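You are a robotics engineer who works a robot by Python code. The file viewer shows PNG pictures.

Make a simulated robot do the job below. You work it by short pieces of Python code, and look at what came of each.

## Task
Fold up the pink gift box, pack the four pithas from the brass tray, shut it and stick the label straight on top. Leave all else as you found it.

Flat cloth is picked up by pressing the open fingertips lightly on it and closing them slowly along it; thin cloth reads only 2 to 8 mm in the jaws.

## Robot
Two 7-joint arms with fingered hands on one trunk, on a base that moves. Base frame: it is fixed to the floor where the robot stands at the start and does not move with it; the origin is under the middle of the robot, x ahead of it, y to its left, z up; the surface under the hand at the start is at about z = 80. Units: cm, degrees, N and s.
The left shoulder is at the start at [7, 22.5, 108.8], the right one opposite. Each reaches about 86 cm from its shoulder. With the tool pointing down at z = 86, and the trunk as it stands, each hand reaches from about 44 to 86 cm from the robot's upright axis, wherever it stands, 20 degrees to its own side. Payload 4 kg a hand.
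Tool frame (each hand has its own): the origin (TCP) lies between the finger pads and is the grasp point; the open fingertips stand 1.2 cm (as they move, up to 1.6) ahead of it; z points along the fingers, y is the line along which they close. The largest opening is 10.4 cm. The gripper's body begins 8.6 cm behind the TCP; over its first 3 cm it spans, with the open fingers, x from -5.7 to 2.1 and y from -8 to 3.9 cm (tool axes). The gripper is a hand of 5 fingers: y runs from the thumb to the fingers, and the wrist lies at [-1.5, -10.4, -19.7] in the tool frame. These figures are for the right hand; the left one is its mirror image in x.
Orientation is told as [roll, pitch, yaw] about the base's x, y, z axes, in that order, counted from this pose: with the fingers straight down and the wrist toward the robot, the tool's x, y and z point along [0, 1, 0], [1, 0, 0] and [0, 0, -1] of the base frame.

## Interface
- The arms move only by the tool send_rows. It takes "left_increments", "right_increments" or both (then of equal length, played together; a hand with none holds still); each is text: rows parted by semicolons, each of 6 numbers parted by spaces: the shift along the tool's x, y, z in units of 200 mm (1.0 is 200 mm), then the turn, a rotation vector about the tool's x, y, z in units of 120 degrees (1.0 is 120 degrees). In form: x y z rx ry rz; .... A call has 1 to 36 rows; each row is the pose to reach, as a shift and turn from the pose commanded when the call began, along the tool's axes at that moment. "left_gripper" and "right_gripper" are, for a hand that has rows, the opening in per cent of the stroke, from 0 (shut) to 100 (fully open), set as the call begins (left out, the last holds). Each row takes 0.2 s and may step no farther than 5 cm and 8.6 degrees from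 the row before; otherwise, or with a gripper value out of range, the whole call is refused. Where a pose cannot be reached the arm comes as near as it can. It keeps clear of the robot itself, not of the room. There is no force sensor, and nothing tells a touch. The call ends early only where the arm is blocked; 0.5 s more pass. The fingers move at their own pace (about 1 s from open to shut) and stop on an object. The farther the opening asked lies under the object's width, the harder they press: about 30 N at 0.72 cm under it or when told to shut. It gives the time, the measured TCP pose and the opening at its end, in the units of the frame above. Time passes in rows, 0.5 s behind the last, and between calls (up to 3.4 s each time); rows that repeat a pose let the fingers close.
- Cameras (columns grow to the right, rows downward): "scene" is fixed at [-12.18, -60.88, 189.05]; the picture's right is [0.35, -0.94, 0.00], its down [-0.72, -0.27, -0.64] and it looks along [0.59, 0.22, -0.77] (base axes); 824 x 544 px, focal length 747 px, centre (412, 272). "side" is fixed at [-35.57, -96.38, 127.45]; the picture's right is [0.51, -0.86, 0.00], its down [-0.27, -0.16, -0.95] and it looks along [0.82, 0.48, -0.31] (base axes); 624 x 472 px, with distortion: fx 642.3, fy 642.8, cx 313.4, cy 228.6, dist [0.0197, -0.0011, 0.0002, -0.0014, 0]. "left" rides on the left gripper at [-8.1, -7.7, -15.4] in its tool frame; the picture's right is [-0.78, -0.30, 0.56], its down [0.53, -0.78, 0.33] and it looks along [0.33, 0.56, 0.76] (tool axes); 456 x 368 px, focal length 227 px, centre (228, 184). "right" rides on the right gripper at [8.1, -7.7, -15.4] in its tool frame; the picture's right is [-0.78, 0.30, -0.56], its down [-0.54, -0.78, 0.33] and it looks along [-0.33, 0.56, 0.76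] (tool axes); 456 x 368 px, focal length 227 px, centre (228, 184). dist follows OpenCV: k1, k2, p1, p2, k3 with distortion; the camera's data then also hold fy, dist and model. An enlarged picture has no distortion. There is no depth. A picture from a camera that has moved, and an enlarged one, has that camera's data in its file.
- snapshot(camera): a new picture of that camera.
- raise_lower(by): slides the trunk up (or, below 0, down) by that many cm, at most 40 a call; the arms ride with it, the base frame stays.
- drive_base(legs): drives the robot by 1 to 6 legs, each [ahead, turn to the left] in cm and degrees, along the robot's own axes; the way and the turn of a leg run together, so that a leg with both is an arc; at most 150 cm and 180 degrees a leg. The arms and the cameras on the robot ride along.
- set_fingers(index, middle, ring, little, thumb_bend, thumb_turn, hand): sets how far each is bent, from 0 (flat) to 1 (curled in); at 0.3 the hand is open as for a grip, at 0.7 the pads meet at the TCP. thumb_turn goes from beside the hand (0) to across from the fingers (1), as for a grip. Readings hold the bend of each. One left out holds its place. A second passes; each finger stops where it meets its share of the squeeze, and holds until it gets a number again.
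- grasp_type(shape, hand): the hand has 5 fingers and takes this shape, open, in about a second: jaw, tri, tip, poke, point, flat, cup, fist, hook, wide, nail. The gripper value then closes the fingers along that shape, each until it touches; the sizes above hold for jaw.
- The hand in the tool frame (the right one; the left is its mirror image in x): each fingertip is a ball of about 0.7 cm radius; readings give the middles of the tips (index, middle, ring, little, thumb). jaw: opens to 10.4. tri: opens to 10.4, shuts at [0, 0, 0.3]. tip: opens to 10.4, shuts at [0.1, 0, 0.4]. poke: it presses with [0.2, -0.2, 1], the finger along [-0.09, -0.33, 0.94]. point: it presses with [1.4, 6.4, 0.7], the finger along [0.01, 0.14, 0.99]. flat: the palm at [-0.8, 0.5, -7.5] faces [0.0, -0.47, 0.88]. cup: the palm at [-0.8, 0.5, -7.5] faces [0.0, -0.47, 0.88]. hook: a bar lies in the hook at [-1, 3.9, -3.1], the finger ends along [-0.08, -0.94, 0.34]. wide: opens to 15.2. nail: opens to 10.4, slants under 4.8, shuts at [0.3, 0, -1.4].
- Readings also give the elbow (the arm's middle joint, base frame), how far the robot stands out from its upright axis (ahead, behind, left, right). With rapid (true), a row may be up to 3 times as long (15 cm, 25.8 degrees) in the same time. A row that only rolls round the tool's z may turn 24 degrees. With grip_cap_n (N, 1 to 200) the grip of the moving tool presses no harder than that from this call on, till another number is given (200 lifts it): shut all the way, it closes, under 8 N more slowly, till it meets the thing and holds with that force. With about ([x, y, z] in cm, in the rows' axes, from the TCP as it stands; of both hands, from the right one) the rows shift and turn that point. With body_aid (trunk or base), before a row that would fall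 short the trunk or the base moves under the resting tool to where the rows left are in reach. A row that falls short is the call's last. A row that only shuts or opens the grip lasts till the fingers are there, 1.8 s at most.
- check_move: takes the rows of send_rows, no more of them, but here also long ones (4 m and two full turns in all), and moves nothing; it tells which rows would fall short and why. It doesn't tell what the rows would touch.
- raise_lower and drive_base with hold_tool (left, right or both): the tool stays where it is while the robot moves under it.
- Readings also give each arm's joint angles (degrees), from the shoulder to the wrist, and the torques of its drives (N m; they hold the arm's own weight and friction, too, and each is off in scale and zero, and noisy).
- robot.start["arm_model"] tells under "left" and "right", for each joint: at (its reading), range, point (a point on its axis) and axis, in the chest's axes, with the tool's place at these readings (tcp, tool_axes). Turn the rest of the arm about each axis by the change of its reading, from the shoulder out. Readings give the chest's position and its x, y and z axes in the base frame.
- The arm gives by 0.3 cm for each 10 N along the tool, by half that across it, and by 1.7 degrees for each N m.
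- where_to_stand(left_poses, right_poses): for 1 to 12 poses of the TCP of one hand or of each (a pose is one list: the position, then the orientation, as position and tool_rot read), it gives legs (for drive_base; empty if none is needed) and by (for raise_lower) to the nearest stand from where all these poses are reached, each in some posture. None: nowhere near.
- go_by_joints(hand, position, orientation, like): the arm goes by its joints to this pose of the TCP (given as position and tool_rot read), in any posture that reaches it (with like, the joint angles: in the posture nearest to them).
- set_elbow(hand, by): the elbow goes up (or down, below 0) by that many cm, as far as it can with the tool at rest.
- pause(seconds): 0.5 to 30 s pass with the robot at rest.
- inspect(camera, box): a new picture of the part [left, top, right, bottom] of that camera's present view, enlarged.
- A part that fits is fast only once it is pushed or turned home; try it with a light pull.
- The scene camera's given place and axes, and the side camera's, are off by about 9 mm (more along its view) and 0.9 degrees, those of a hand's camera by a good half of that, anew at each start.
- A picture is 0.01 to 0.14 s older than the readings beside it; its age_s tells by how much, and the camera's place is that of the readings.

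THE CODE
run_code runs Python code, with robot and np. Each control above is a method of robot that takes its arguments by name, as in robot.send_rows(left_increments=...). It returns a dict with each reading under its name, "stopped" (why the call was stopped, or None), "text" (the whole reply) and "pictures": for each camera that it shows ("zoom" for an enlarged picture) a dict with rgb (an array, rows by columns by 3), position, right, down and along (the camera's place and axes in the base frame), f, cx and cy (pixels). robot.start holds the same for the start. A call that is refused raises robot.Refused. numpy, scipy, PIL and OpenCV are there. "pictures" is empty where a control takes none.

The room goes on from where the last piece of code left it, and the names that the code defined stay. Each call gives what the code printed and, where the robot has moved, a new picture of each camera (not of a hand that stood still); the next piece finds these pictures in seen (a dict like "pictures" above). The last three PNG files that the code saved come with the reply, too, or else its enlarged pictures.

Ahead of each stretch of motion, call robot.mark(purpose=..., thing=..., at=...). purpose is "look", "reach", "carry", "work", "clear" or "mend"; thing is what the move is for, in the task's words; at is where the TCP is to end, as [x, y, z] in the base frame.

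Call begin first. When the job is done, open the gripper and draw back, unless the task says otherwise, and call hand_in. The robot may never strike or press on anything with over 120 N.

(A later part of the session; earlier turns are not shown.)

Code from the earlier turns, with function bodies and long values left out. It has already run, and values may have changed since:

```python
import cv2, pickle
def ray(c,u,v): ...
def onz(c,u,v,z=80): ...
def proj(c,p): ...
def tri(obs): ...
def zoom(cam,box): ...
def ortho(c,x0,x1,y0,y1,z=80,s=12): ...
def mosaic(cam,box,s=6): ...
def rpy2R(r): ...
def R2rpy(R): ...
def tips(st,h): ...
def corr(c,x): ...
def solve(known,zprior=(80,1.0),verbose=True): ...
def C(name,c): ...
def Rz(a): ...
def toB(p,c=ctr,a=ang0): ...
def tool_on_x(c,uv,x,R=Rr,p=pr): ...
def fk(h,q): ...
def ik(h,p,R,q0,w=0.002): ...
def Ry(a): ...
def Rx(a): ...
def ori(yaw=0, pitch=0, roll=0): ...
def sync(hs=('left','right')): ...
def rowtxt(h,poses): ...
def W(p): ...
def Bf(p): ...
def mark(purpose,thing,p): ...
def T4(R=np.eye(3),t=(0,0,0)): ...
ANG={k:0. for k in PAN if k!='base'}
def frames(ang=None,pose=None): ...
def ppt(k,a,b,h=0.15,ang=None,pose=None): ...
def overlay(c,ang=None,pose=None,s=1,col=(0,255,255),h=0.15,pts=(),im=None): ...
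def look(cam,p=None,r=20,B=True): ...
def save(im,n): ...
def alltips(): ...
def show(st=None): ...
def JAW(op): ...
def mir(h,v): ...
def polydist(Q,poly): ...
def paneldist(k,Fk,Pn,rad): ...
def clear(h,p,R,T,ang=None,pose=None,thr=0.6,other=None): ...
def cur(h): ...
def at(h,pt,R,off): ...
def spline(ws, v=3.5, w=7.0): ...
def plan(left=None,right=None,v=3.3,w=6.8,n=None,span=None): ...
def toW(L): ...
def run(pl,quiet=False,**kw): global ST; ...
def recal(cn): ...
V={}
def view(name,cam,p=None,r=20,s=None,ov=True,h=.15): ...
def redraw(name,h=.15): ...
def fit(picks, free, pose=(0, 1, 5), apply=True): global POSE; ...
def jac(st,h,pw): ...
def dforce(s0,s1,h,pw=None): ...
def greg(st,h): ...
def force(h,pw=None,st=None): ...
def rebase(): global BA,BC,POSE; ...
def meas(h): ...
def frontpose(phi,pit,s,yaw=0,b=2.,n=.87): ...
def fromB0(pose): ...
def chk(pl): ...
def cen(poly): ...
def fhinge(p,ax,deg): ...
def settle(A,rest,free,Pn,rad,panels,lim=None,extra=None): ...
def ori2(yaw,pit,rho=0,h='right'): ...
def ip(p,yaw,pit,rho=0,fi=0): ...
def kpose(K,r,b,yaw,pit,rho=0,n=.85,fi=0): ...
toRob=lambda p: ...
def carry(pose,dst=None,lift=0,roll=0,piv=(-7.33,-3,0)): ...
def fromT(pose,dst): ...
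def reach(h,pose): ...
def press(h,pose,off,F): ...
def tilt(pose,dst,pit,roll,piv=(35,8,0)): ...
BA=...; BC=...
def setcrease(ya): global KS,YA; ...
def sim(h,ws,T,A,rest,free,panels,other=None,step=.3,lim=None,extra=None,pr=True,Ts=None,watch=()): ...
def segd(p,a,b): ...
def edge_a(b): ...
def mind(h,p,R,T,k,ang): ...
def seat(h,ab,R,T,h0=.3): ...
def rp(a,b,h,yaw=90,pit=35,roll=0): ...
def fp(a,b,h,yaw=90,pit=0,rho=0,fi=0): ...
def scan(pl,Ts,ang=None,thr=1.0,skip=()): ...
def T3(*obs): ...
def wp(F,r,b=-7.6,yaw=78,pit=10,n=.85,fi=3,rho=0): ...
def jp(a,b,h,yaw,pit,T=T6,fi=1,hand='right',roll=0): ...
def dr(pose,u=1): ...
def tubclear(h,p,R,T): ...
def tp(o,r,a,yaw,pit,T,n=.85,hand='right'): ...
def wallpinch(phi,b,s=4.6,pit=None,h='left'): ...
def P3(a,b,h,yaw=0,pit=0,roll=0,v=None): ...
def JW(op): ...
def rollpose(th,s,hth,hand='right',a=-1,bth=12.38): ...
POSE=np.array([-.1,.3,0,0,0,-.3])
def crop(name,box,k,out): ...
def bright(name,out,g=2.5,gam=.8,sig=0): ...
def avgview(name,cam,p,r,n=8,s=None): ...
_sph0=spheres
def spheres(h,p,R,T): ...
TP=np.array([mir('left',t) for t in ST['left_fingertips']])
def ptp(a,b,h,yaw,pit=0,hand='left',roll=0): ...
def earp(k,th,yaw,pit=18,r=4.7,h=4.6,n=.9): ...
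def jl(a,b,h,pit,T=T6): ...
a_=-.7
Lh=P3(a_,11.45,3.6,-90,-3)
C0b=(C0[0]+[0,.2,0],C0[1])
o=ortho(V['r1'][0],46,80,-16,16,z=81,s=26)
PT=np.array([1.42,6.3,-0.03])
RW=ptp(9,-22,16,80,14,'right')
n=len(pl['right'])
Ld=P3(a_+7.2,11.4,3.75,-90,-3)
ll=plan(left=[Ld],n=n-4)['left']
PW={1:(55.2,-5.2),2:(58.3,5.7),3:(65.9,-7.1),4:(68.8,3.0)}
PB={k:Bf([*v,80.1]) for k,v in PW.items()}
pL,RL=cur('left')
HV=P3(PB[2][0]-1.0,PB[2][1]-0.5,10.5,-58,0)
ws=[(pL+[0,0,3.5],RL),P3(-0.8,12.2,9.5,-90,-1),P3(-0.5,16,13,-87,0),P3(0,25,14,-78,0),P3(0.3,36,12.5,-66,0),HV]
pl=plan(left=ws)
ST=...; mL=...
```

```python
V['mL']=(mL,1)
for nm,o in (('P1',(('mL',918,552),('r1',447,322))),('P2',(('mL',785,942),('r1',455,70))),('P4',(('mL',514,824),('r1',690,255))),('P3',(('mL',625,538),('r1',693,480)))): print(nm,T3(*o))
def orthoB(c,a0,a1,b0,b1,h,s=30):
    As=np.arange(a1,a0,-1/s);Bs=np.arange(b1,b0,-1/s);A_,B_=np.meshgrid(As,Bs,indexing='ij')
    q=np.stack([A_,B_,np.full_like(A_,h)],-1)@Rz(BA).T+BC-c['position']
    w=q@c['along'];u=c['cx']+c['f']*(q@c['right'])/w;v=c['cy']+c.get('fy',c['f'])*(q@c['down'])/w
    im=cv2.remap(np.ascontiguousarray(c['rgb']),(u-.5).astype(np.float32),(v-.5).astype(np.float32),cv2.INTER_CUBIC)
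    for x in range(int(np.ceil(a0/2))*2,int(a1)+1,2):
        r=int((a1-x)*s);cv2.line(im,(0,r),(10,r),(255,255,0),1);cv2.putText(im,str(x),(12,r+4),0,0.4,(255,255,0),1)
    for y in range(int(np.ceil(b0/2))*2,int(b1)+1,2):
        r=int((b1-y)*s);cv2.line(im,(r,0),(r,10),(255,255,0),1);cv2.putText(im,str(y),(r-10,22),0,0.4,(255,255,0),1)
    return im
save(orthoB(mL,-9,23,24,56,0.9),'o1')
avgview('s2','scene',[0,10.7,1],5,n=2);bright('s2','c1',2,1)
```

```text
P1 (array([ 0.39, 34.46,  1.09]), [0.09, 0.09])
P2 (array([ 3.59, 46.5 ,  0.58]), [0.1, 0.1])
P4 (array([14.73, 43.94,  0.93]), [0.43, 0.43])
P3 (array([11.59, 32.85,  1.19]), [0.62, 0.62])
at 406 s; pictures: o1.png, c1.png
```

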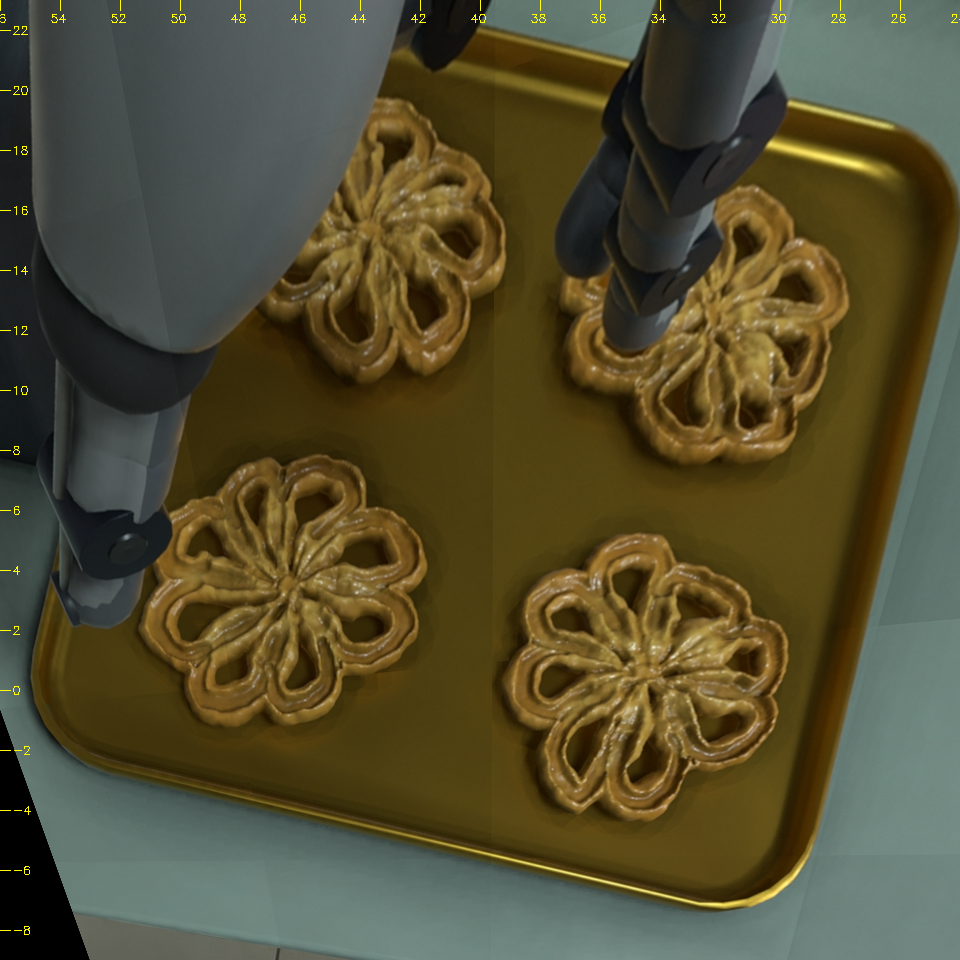

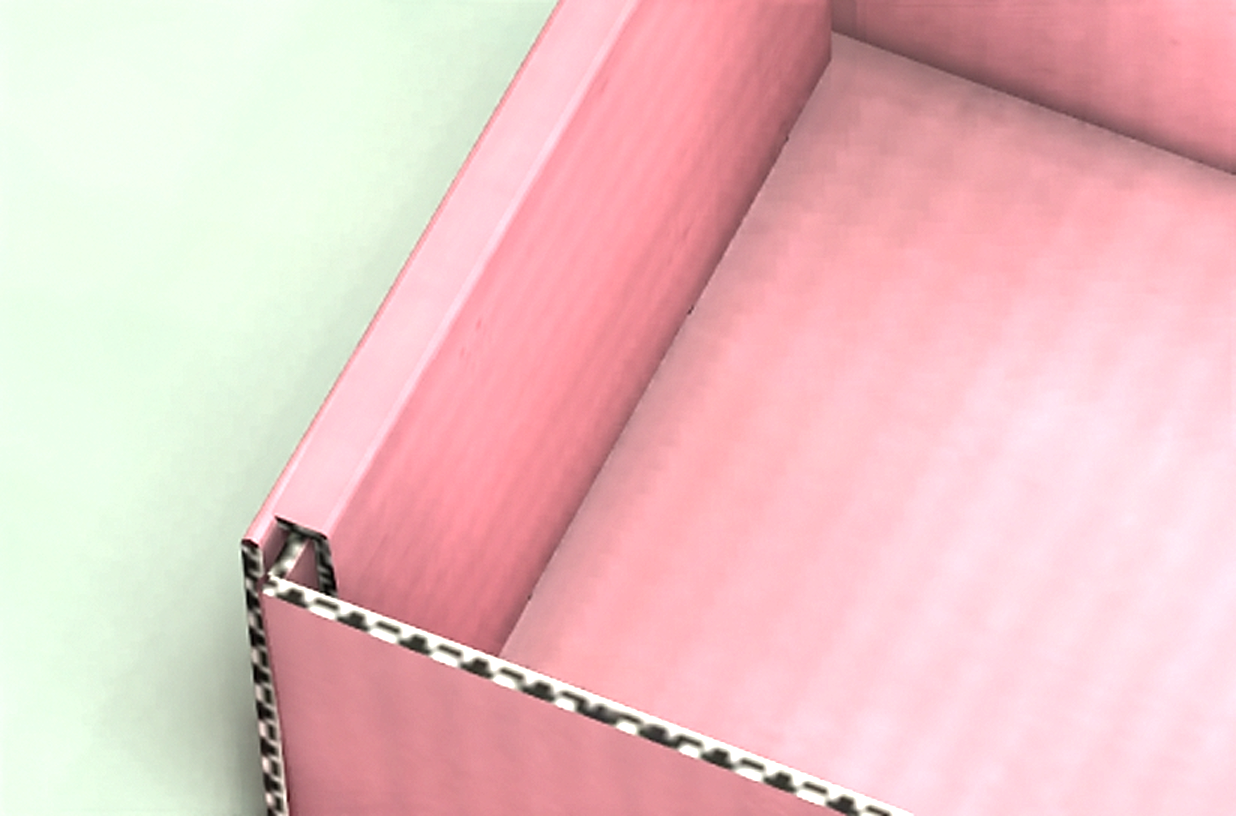

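```python
TT=np.array([mir('left',t) for t in ST['left_fingertips']])
_sph1=spheres
def spheres(h,p,R,T):
    if T[1][2]>-4.5 and T[2][2]<-4:
        T1=np.array(T);T1[2]=T[1]+[-1.7,0,-.4];T1[3]=T[1]+[-3.2,-.2,-2.2];N,Pn,r=_sph0(h,p,R,T1);k=[i for i,n in enumerate(N) if not n.startswith(('ring','little'))]
        T2=np.array(T);T2[1]=[-.9,-.8,-5.5];T2[4]=[1.8,3.2,-2.8];N2,P2,r2=_sph1(h,p,R,T2);k2=[i for i,n in enumerate(N2) if n.startswith(('ring','little'))]
        return [N[i] for i in k]+[N2[i] for i in k2],np.vstack([Pn[k],P2[k2]]),np.concatenate([r[k],r2[k2]])
    return _sph1(h,p,R,T)
def G(c,yaw,h,pit=0.8): return P3(c[0],c[1],h,yaw,pit)
c2=(3.35,46.45);y2=-46
pl=plan(left=[G((2.9,46.0),-50,6.5),G(c2,y2,3.0)],v=2.5)
if chk(pl):
    mark('reach','pitha (near left on the brass tray)',G(c2,y2,1.3)[0])
    run(pl,left_gripper=100);print(ST['left_fingertips'])
    view('l1','left',[c2[0],c2[1],1],7.5,ov=True)
    im=orthoB(V['l1'][0],-5,12,38,55,0.9,s=50)
    for t in Bf(tips(ST,'left'))[[0,1,4]]: cv2.circle(im,(int((55-t[1])*50),int((12-t[0])*50)),35,(0,255,255),1)
    save(im,'o1')
```

```text
5 rows: ok
t 410.2 stopped None
left B [ 3.39 46.53  2.9 ] rpy [  0.   -1.2 -46.1] err [ 0.04  0.08 -0.1 ] [-0.3 -0.3 -0.1] open 9.79 tri [0.3, 0.3, 0.95, 0.96, 0.33, 0.98]
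   tips [[6.76, 41.67, 2.7], [8.13, 42.84, 2.63], [4.57, 48.86, 8.43], [5.35, 49.81, 9.0], [-0.87, 50.86, 2.55]]
   q [5.0, 68.6, -10.3, 89.8, 96.2, -57.1, -48.4] tau [7.96, 11.99, 6.23, 1.98, 0.32, 0.38, -0.06]
right B [ -0.63 -28.23  14.47] rpy [  0.1 -14.1  76.5] err [-0.2   0.11  0.03] [0.1 0.1 0.1] open 9.6 point [0.29, 1.0, 1.0, 1.0, 0.98, 0.87]
   tips [[-0.55, -21.99, 16.02], [-0.21, -30.43, 19.91], [1.2, -31.29, 20.36], [2.37, -31.59, 20.72], [-1.73, -25.65, 17.8]]
   q [26.7, 50.4, -7.0, 93.9, 101.4, -91.7, -60.7] tau [10.55, 14.33, 4.87, 1.77, 0.74, 0.53, -0.11]
[[-0.94, 5.84, 0.33], [0.86, 5.94, 0.4], [2.46, -0.74, -5.54], [3.69, -0.87, -6.11], [-0.07, -6.08, 0.23]]
at 412 s; pictures: scene, left, side, l1.png, o1.png
```

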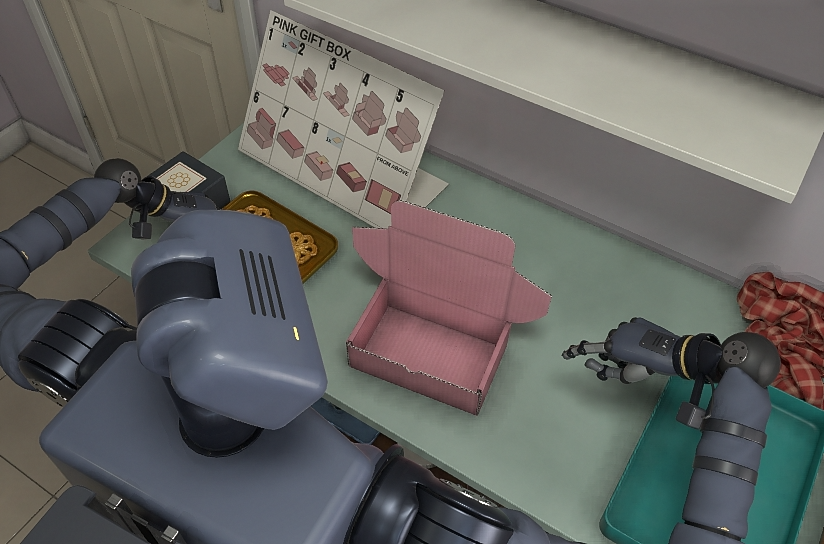

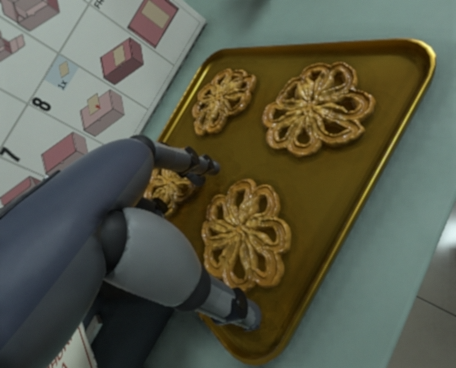

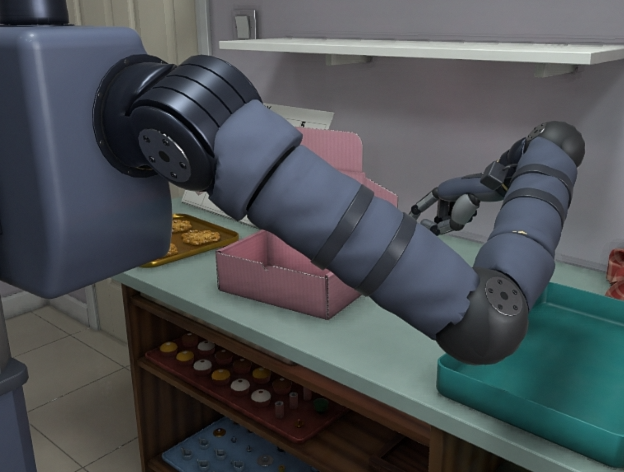

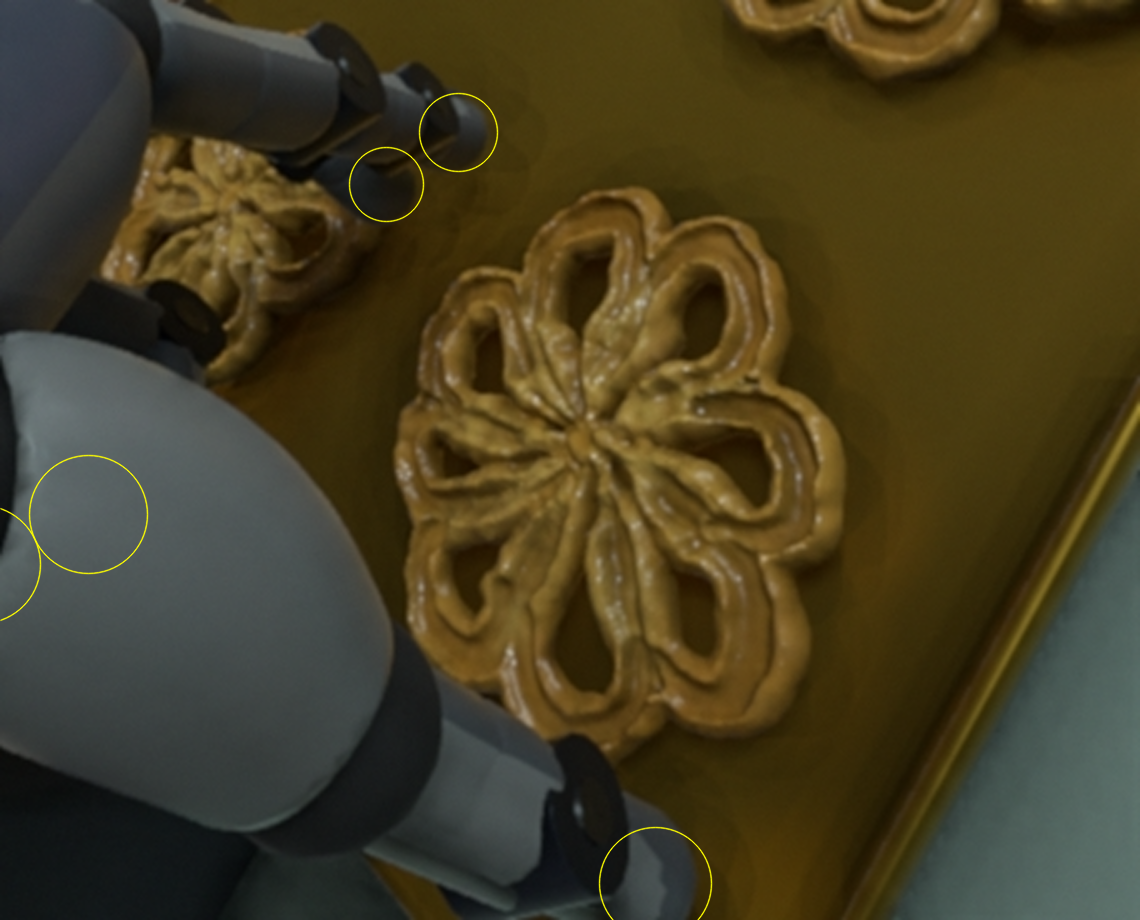

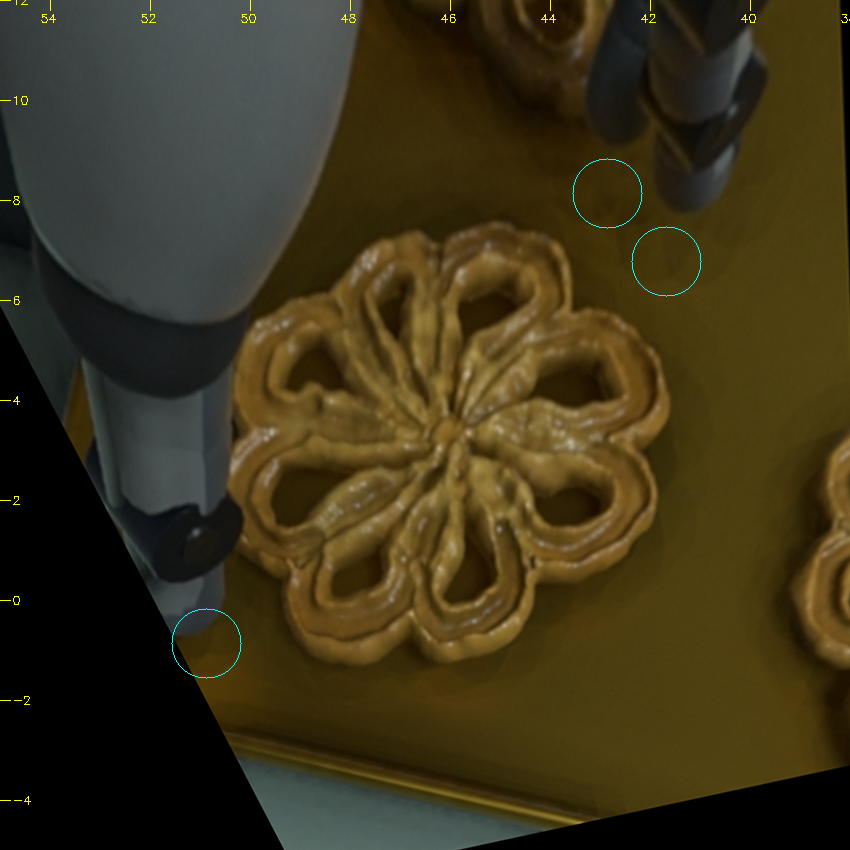

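```python
print(T3(('mL',785,942),('l1',581,440)))
c2=(3.2,46.25)
pl={'left':[G(c2,y2,2.2),G(c2,y2,1.55),G(c2,y2,1.38)]}
mark('reach','pitha (near left on the brass tray)',G(c2,y2,1.38)[0])
run(pl);print(force('left'))
run({'left':[G(c2,y2,1.42)]},left_gripper=0,grip_cap_n=6);print(force('left'),ST['left_fingertips'])
view('l1','left',[c2[0],c2[1],1],7.5,ov=False)
```

```text
(array([ 4.16, 46.24, -0.28]), [0.21, 0.21])
t 413.7 stopped None
left B [ 3.36 46.25  1.65] rpy [  0.1  -1.5 -46.3] err [0.16 0.   0.27] [-0.4 -0.6 -0.3] open 9.75 tri [0.3, 0.3, 0.95, 0.96, 0.33, 0.98]
   tips [[6.72, 41.38, 1.48], [8.09, 42.55, 1.41], [4.52, 48.58, 7.18], [5.31, 49.54, 7.75], [-0.89, 50.6, 1.27]]
   q [4.3, 67.3, -10.7, 89.4, 95.5, -55.9, -49.3] tau [5.38, 10.94, 4.48, 1.85, 0.19, 0.12, 0.0]
right B [ -0.66 -28.26  14.48] rpy [  0.1 -14.2  76.5] err [-0.23  0.07  0.04] [0.2 0.  0.1] open 9.6 point [0.29, 1.0, 1.0, 1.0, 0.98, 0.87]
   tips [[-0.57, -22.02, 16.04], [-0.24, -30.47, 19.91], [1.17, -31.33, 20.36], [2.34, -31.63, 20.73], [-1.76, -25.69, 17.81]]
   q [26.7, 50.4, -7.0, 93.9, 101.3, -91.7, -60.7] tau [10.09, 14.2, 4.75, 1.8, 0.72, 0.57, -0.14]
(array([-0.8, -0.6, -3.9]), array([ 0.39, -1.21,  0.27,  0.06, -0.06, -0.02,  0.04]))
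t 414.8 stopped None
left B [ 3.34 46.25  1.69] rpy [  0.3  -1.2 -46.2] err [0.14 0.   0.27] [-0.1 -0.5 -0.2] open 8.62 tri [0.39, 0.34, 0.95, 0.96, 0.39, 0.98]
   tips [[5.96, 42.23, 1.33], [7.7, 42.93, 1.42], [4.5, 48.55, 7.23], [5.29, 49.5, 7.8], [-0.33, 50.1, 1.36]]
   q [4.6, 67.4, -11.0, 89.4, 95.2, -56.2, -48.9] tau [5.44, 11.07, 3.87, 1.65, -0.1, -0.04, -0.03]
right B [ -0.83 -28.38  14.4 ] rpy [  0.1 -14.2  76.5] err [-0.41 -0.04 -0.04] [0.2 0.  0.1] open 9.6 point [0.29, 1.0, 1.0, 1.0, 0.98, 0.87]
   tips [[-0.75, -22.14, 15.96], [-0.42, -30.59, 19.83], [0.99, -31.45, 20.28], [2.17, -31.75, 20.65], [-1.94, -25.8, 17.73]]
   q [26.7, 50.4, -7.0, 93.9, 101.3, -91.7, -60.7] tau [10.65, 14.36, 4.85, 1.78, 0.76, 0.55, -0.14]
(array([-1.2,  0.2, -5.2]), array([ 1.1 , -1.14,  0.12,  0.37, -0.1 , -0.03,  0.04])) [[-0.89, 4.71, 0.46], [0.85, 5.41, 0.39], [2.46, -0.74, -5.54], [3.69, -0.87, -6.11], [0.01, -5.32, 0.22]]
at 415 s; pictures: scene, left, side, l1.png
```

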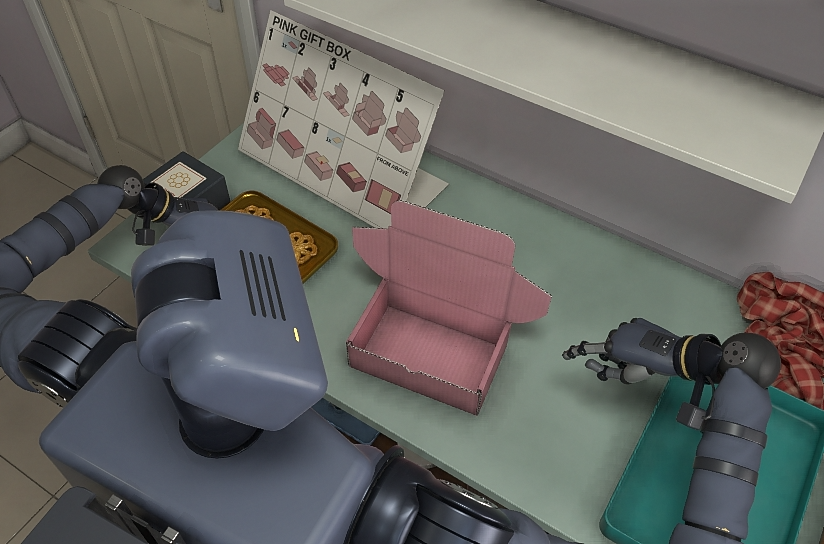

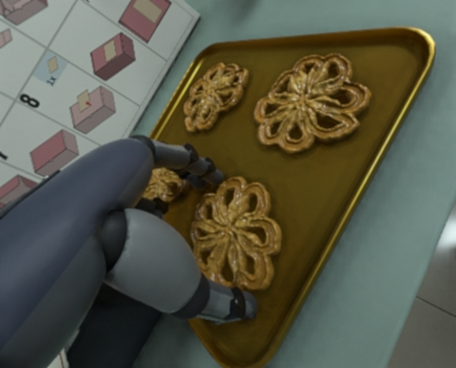

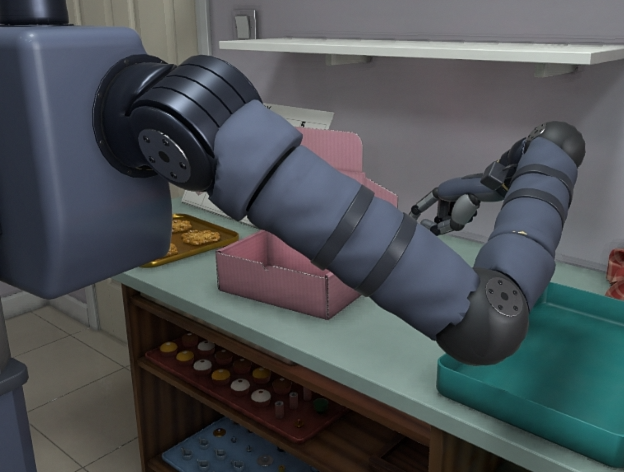

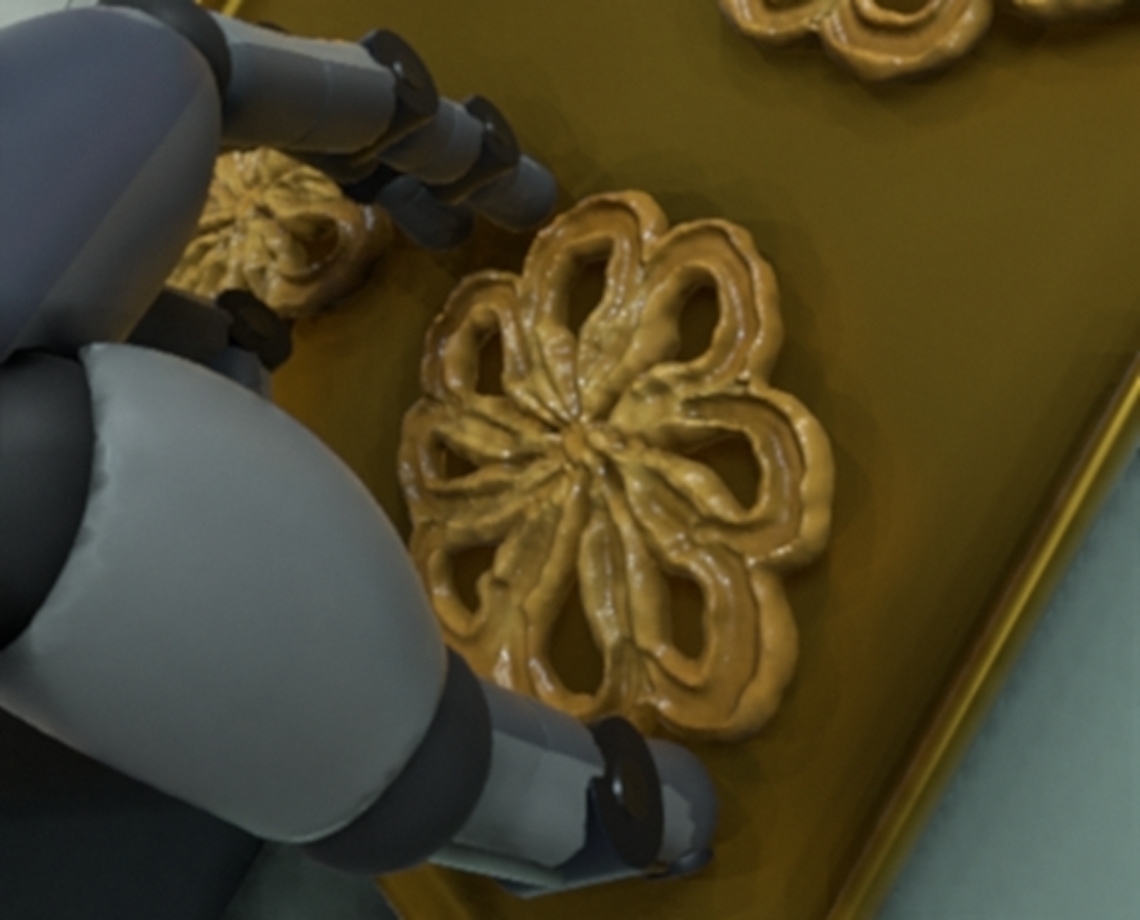

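```python
mark('reach','pitha (near left on the brass tray)',G(c2,y2,1.78)[0])
run({'left':[G((3.25,46.25),y2,1.68),G((3.25,46.25),y2,1.78),G((3.25,46.25),y2,1.78)]},left_gripper=0,grip_cap_n=7);print(force('left'),ST['left_fingertips'])
view('l1','left',[c2[0],c2[1],1],7.5,ov=False);view('d1','side',[3,44,1],9,ov=False)
```

```text
t 415.9 stopped None
left B [ 3.42 46.22  1.71] rpy [  0.   -0.9 -46.2] err [ 0.17 -0.03 -0.07] [-0.1 -0.1 -0.2] open 7.15 tri [0.43, 0.41, 0.96, 0.97, 0.42, 0.99]
   tips [[5.63, 42.59, 1.4], [7.19, 43.66, 1.44], [4.69, 48.5, 7.33], [5.48, 49.4, 7.92], [0.25, 49.56, 1.38]]
   q [4.8, 67.6, -11.0, 89.6, 95.1, -56.5, -48.5] tau [7.2, 11.72, 5.54, 2.27, 0.31, 0.41, 0.01]
right B [ -0.79 -28.33  14.41] rpy [  0.1 -14.1  76.5] err [-0.37 -0.   -0.03] [0.1 0.1 0.1] open 9.6 point [0.29, 1.0, 1.0, 1.0, 0.98, 0.87]
   tips [[-0.71, -22.09, 15.96], [-0.38, -30.54, 19.85], [1.03, -31.4, 20.3], [2.21, -31.7, 20.66], [-1.9, -25.76, 17.74]]
   q [26.7, 50.4, -7.0, 93.9, 101.4, -91.8, -60.7] tau [10.49, 14.44, 4.88, 1.92, 0.75, 0.57, -0.11]
(array([-0.2, -0.3, -1.3]), array([ 0.9 , -1.14,  0.15,  0.22, -0.09, -0.03,  0.05])) [[-0.92, 4.15, 0.38], [0.95, 4.46, 0.34], [2.49, -0.68, -5.63], [3.68, -0.77, -6.22], [0.02, -4.61, 0.26]]
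at 416 s; pictures: scene, left, side, l1.png, d1.png
```

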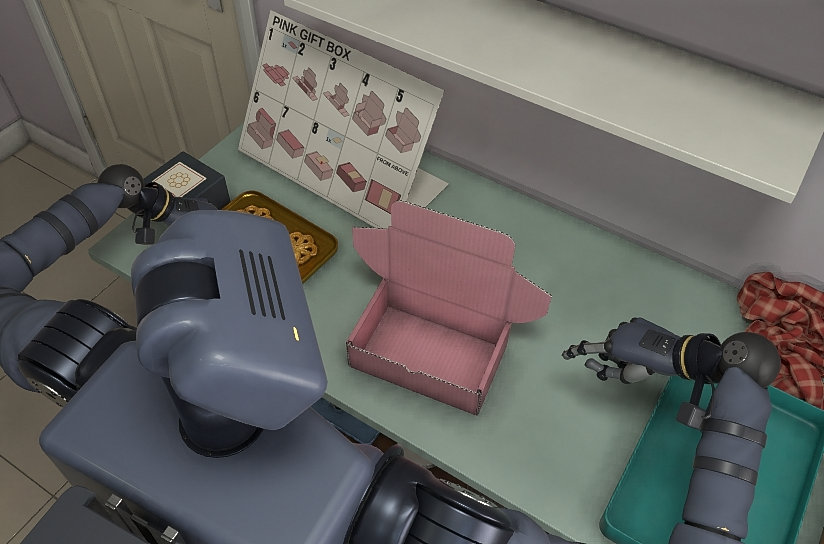

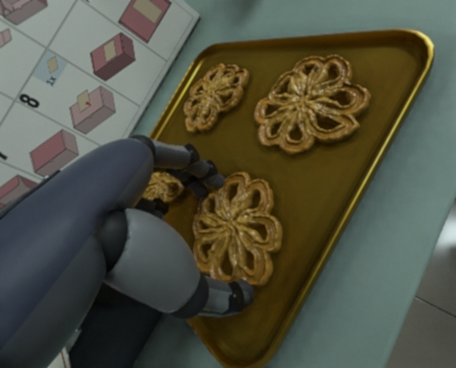

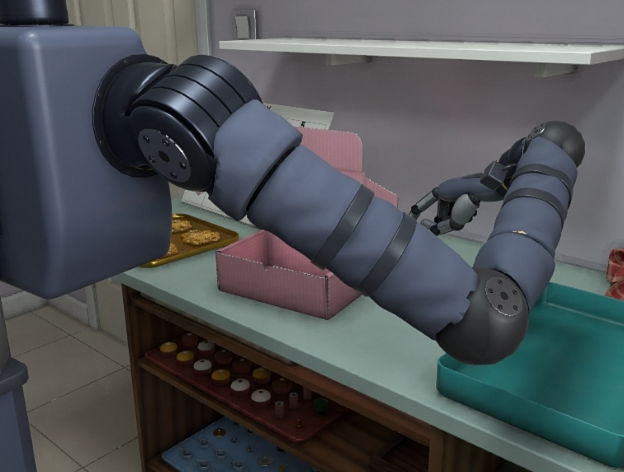

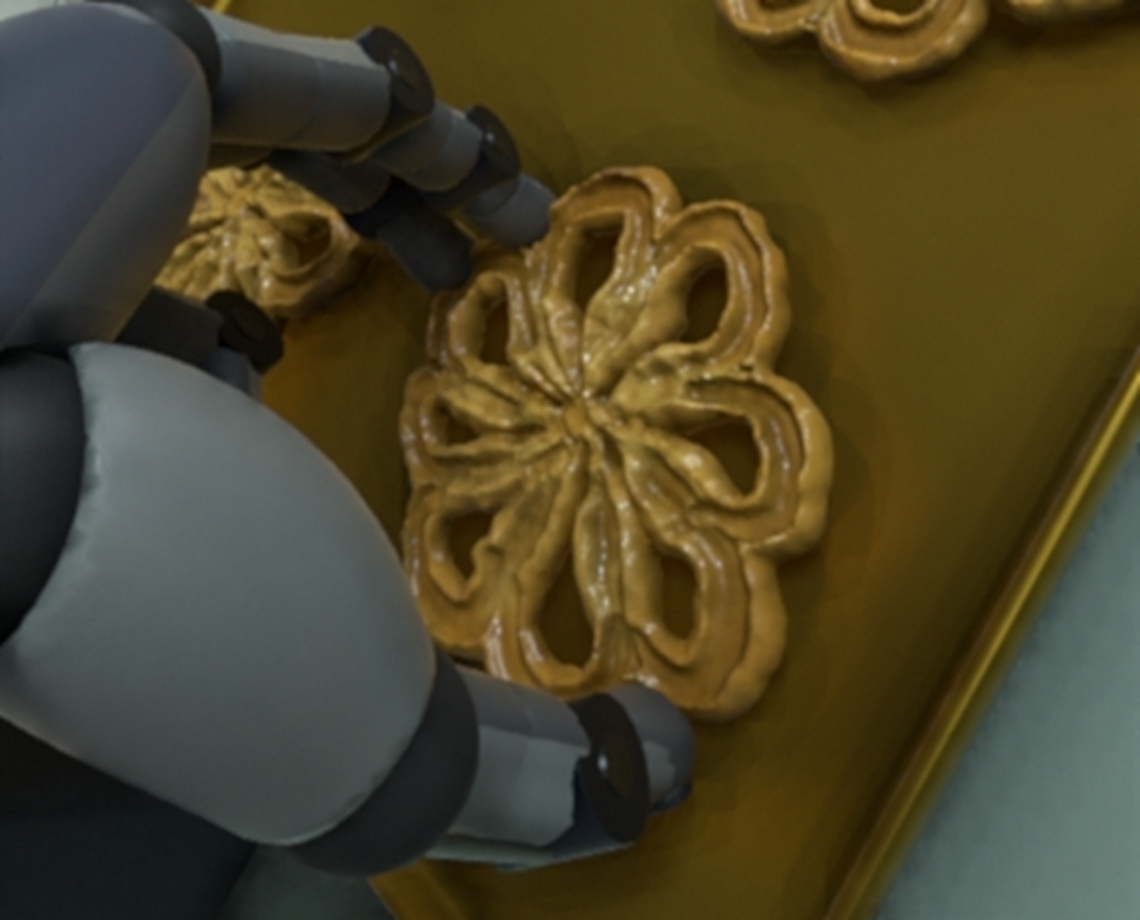

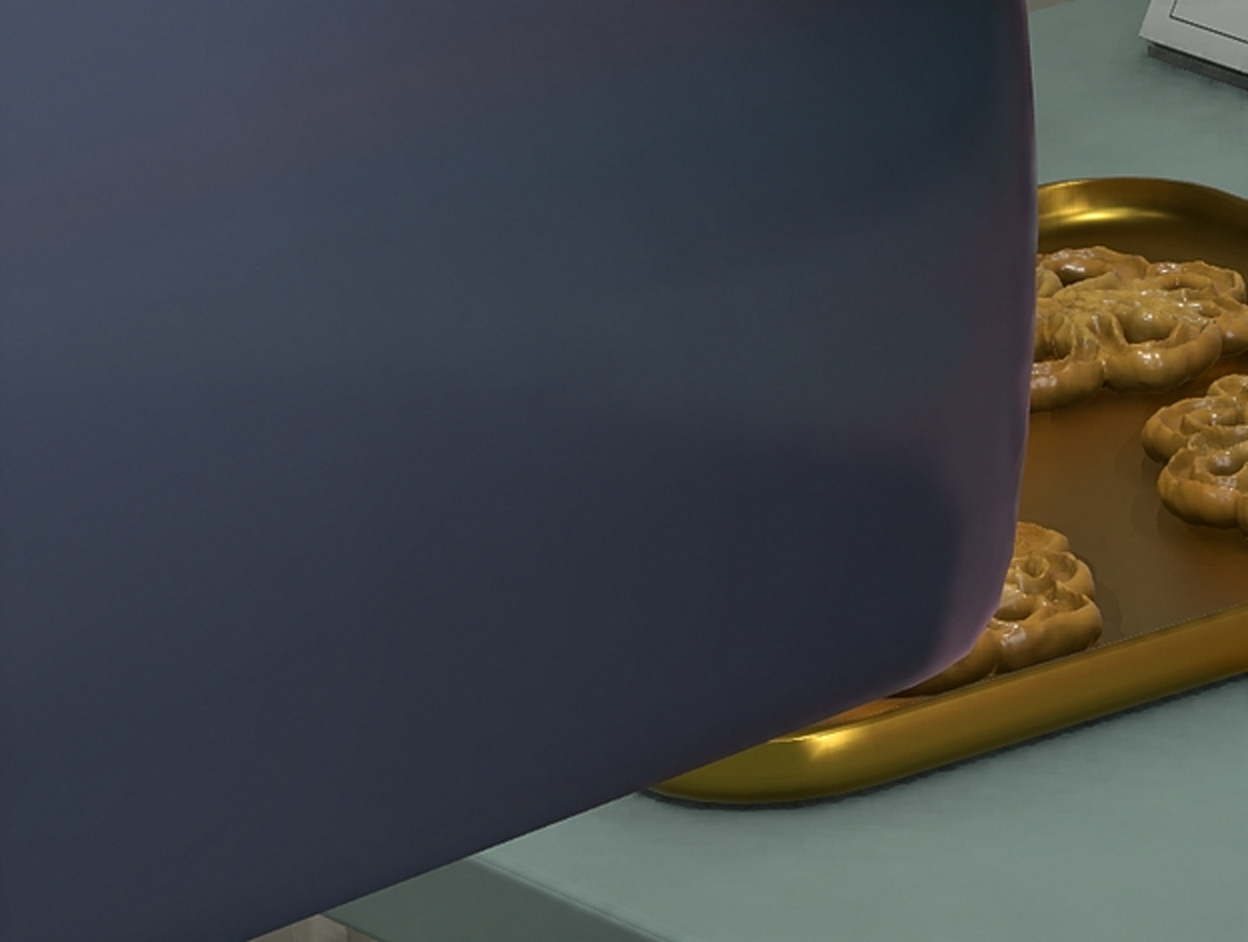

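```python
c2=(3.25,46.25)
mark('carry','pitha (near left) to the gift box',W([0,0,0])*0+[0.7,4.8,1.7])
run({'left':[G(c2,y2,2.1),G(c2,y2,2.8),G(c2,y2,3.6)]});print(ST['left_fingertips'])
view('l1','left',[c2[0],c2[1],2.5],7.5,ov=False)
```

```text
t 417.0 stopped None
left B [ 3.48 46.19  3.58] rpy [ -0.1  -0.9 -46.2] err [ 0.23 -0.06 -0.02] [-0.1  0.  -0.2] open 7.21 tri [0.43, 0.42, 1.0, 1.0, 0.42, 0.99]
   tips [[5.69, 42.55, 3.27], [7.26, 43.62, 3.31], [4.79, 48.35, 9.98], [5.59, 49.31, 10.62], [0.47, 49.46, 3.34]]
   q [4.7, 69.4, -9.9, 91.2, 96.1, -57.5, -46.9] tau [7.0, 12.06, 6.51, 2.0, 0.46, 0.42, -0.09]
right B [ -0.88 -28.16  14.46] rpy [  0.1 -14.1  76.5] err [-0.46  0.18  0.02] [0.1 0.1 0.1] open 9.6 point [0.29, 1.0, 1.0, 1.0, 0.98, 0.87]
   tips [[-0.8, -21.92, 16.01], [-0.46, -30.36, 19.9], [0.95, -31.22, 20.35], [2.12, -31.52, 20.71], [-1.98, -25.58, 17.79]]
   q [26.7, 50.4, -7.0, 93.9, 101.4, -91.7, -60.7] tau [10.33, 14.29, 4.81, 1.85, 0.74, 0.53, -0.12]
[[-0.92, 4.15, 0.38], [0.95, 4.46, 0.34], [2.43, -0.56, -6.41], [3.67, -0.69, -7.05], [0.09, -4.45, 0.17]]
at 417 s; pictures: scene, left, side, l1.png
```

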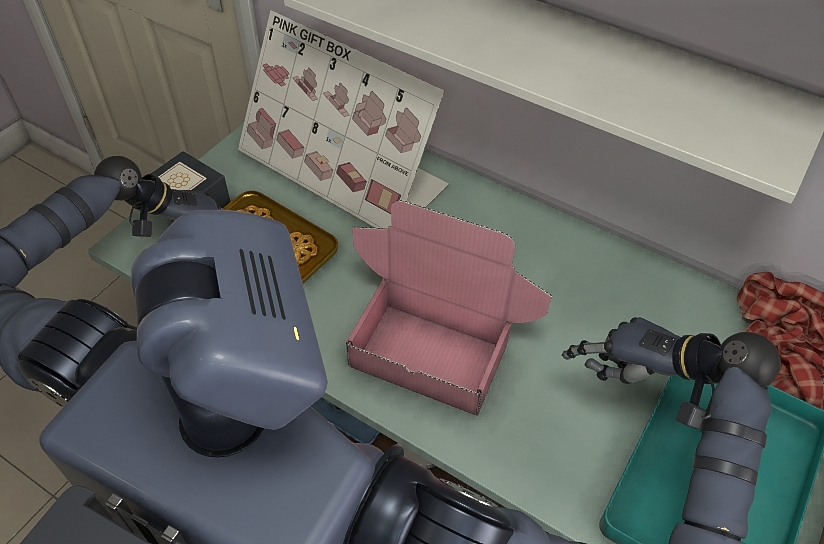

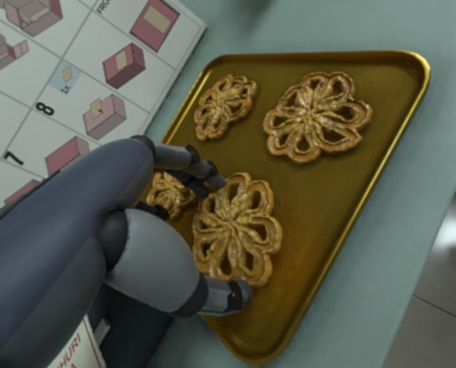

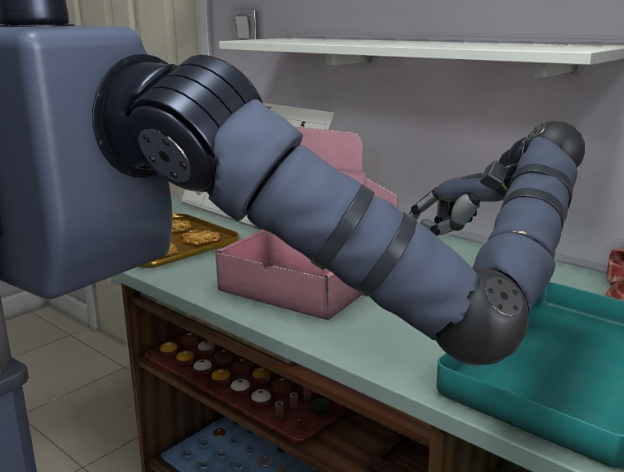

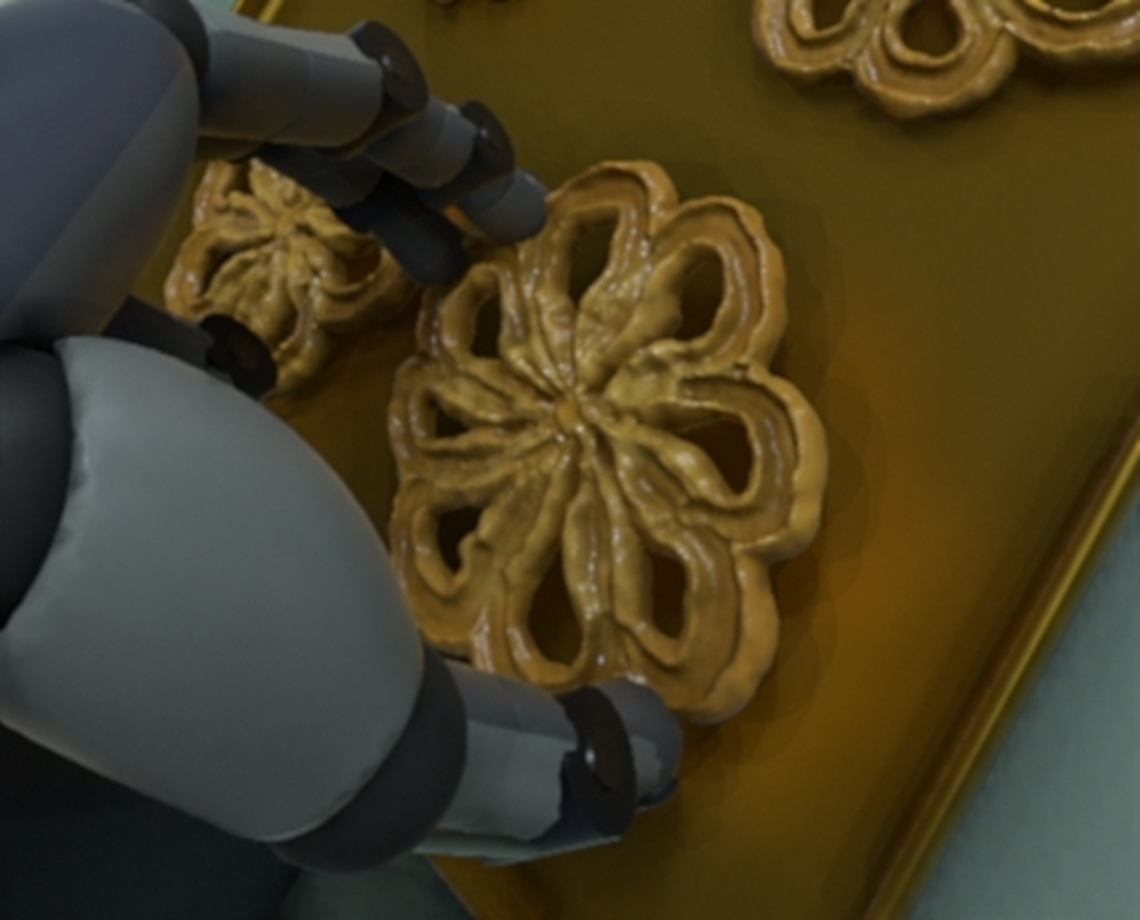

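```python
TG=np.array([mir('left',t) for t in ST['left_fingertips']])
def held(nm='l1',r=6.5):
    p,R=meas('left');c=V[nm][0];im=orthoB(c,p[0]-r,p[0]+r,p[1]-r,p[1]+r,p[2]-.65,s=60)
    for t in Bf(tips(ST,'left'))[[0,1,4]]: cv2.circle(im,(int((p[1]+r-t[1])*60),int((p[0]+r-t[0])*60)),42,(0,255,255),1)
    cv2.circle(im,(int(r*60),int(r*60)),int(4.6*60),(0,255,255),1);cv2.drawMarker(im,(int(r*60),int(r*60)),(0,255,255));save(im,'held')
held()
TRel=TT.copy();TRel[:2,1]=5.2;TRel[4,1]=-5.35
for c in((.5,-4.75),(.5,4.75)):
  for y in(-25,-35,-45):
    print(c,y,{k:v for k,v in clear('left',*G(c,y,1.65),TRel,thr=1.5).items() if k in('F','K','iL','iR','lid','wL','rL','rR')},reach('left',G(c,y,1.65)))
```

```text
(0.5, -4.75) -25 {'K': ('middle', 0.55), 'lid': ('palm', 1.3)} 43.1
(0.5, -4.75) -35 {'K': ('middle', 0.87), 'lid': ('palm', 0.81)} 43.0
(0.5, -4.75) -45 {'K': ('little', 1.03), 'lid': ('palm', 0.45), 'iR': ('index_tip', 0.95)} 43.4
(0.5, 4.75) -25 {'K': ('middle', 0.55), 'lid': ('palm', 1.3)} 38.1
(0.5, 4.75) -35 {'K': ('middle', 0.87), 'lid': ('palm', 0.81)} 38.4
(0.5, 4.75) -45 {'K': ('little', 1.03), 'lid': ('palm', 0.45), 'iL': ('thumb', 1.49)} 39.1
at 417 s; pictures: held.png
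```

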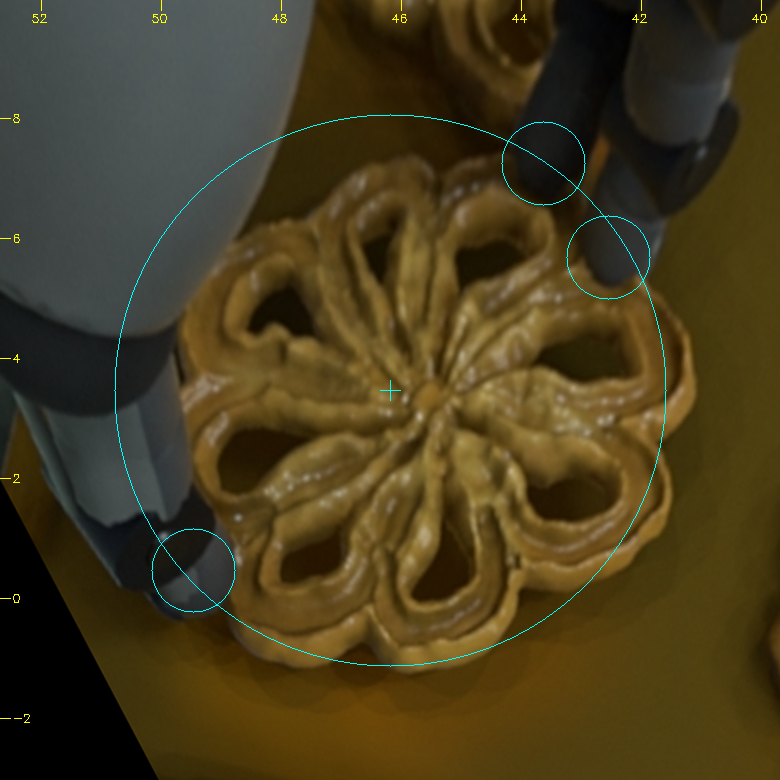

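```python
def carry(src,ysrc,dst,ydst,hd):
    s=np.array(src);d=np.array(dst)
    return [G(s+[-.3,-1.2],ysrc,6.5)+(2.0,),G((s[0]*.6,s[1]-8),ysrc+(ydst-ysrc)*.25,10.3),G((-.3,20),ysrc+(ydst-ysrc)*.7,12.3),G((-.5,max(d[1]+5,9)),ydst,12.2),G((d[0]-.4,d[1]+1.2),ydst,10.2),G((d[0]-.1,d[1]),ydst,6.2)+(2.6,),G(d,ydst,hd+1.2)+(2.0,),G(d,ydst,hd)+(1.0,)]
ws=carry(c2,y2,(0.2,-3.9),-38,1.65)
pl=plan(left=ws,v=3.0);scan(pl,{'left':TG,'right':TP},thr=0.9,skip=('base','table'))
if chk(pl):
    mark('carry','pitha (near left) to the gift box',ws[-1][0])
    run(pl);print(force('left'),ST['left_fingertips'],Bf(ST['left_elbow']))
    view('l1','left',[0,-4,1],9,ov=False);view('s1','scene',[0,-1,3],11,ov=False)
```

```text
24 rows: ok
t 422.2 stopped None
left B [ 0.3  -3.95  1.8 ] rpy [  0.   -1.  -38.2] err [ 0.1  -0.05  0.15] [-0.1 -0.2 -0.2] open 7.25 tri [0.43, 0.42, 1.0, 1.0, 0.42, 0.99]
   tips [[3.0, -7.24, 1.5], [4.4, -5.96, 1.54], [1.53, -1.66, 8.27], [1.99, -0.63, 8.78], [-3.18, -1.25, 1.47]]
   q [36.6, 13.3, -59.7, 104.7, 20.0, -77.0, 31.8] tau [11.58, -3.0, 3.7, 4.33, -0.35, 0.5, -0.06]
right B [ -0.89 -28.17  14.45] rpy [  0.1 -14.2  76.5] err [-0.47  0.17  0.01] [0.2 0.  0.1] open 9.6 point [0.29, 1.0, 1.0, 1.0, 0.98, 0.87]
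   tips [[-0.81, -21.93, 16.01], [-0.47, -30.38, 19.88], [0.93, -31.24, 20.33], [2.11, -31.54, 20.7], [-1.99, -25.6, 17.78]]
   q [26.7, 50.4, -7.0, 93.9, 101.3, -91.7, -60.7] tau [10.45, 14.1, 4.77, 1.8, 0.75, 0.52, -0.13]
(array([-1. ,  0.5,  0.3]), array([-0.06, -1.39, -0.  , -0.09, -0.02, -0.03, -0.02])) [[-0.92, 4.15, 0.38], [0.95, 4.46, 0.34], [2.55, -0.34, -6.47], [3.65, -0.61, -6.99], [-0.03, -4.41, 0.26]] [-18.13462701  31.69568431  12.22460014]
at 422 s; pictures: scene, left, side, l1.png, s1.png
```

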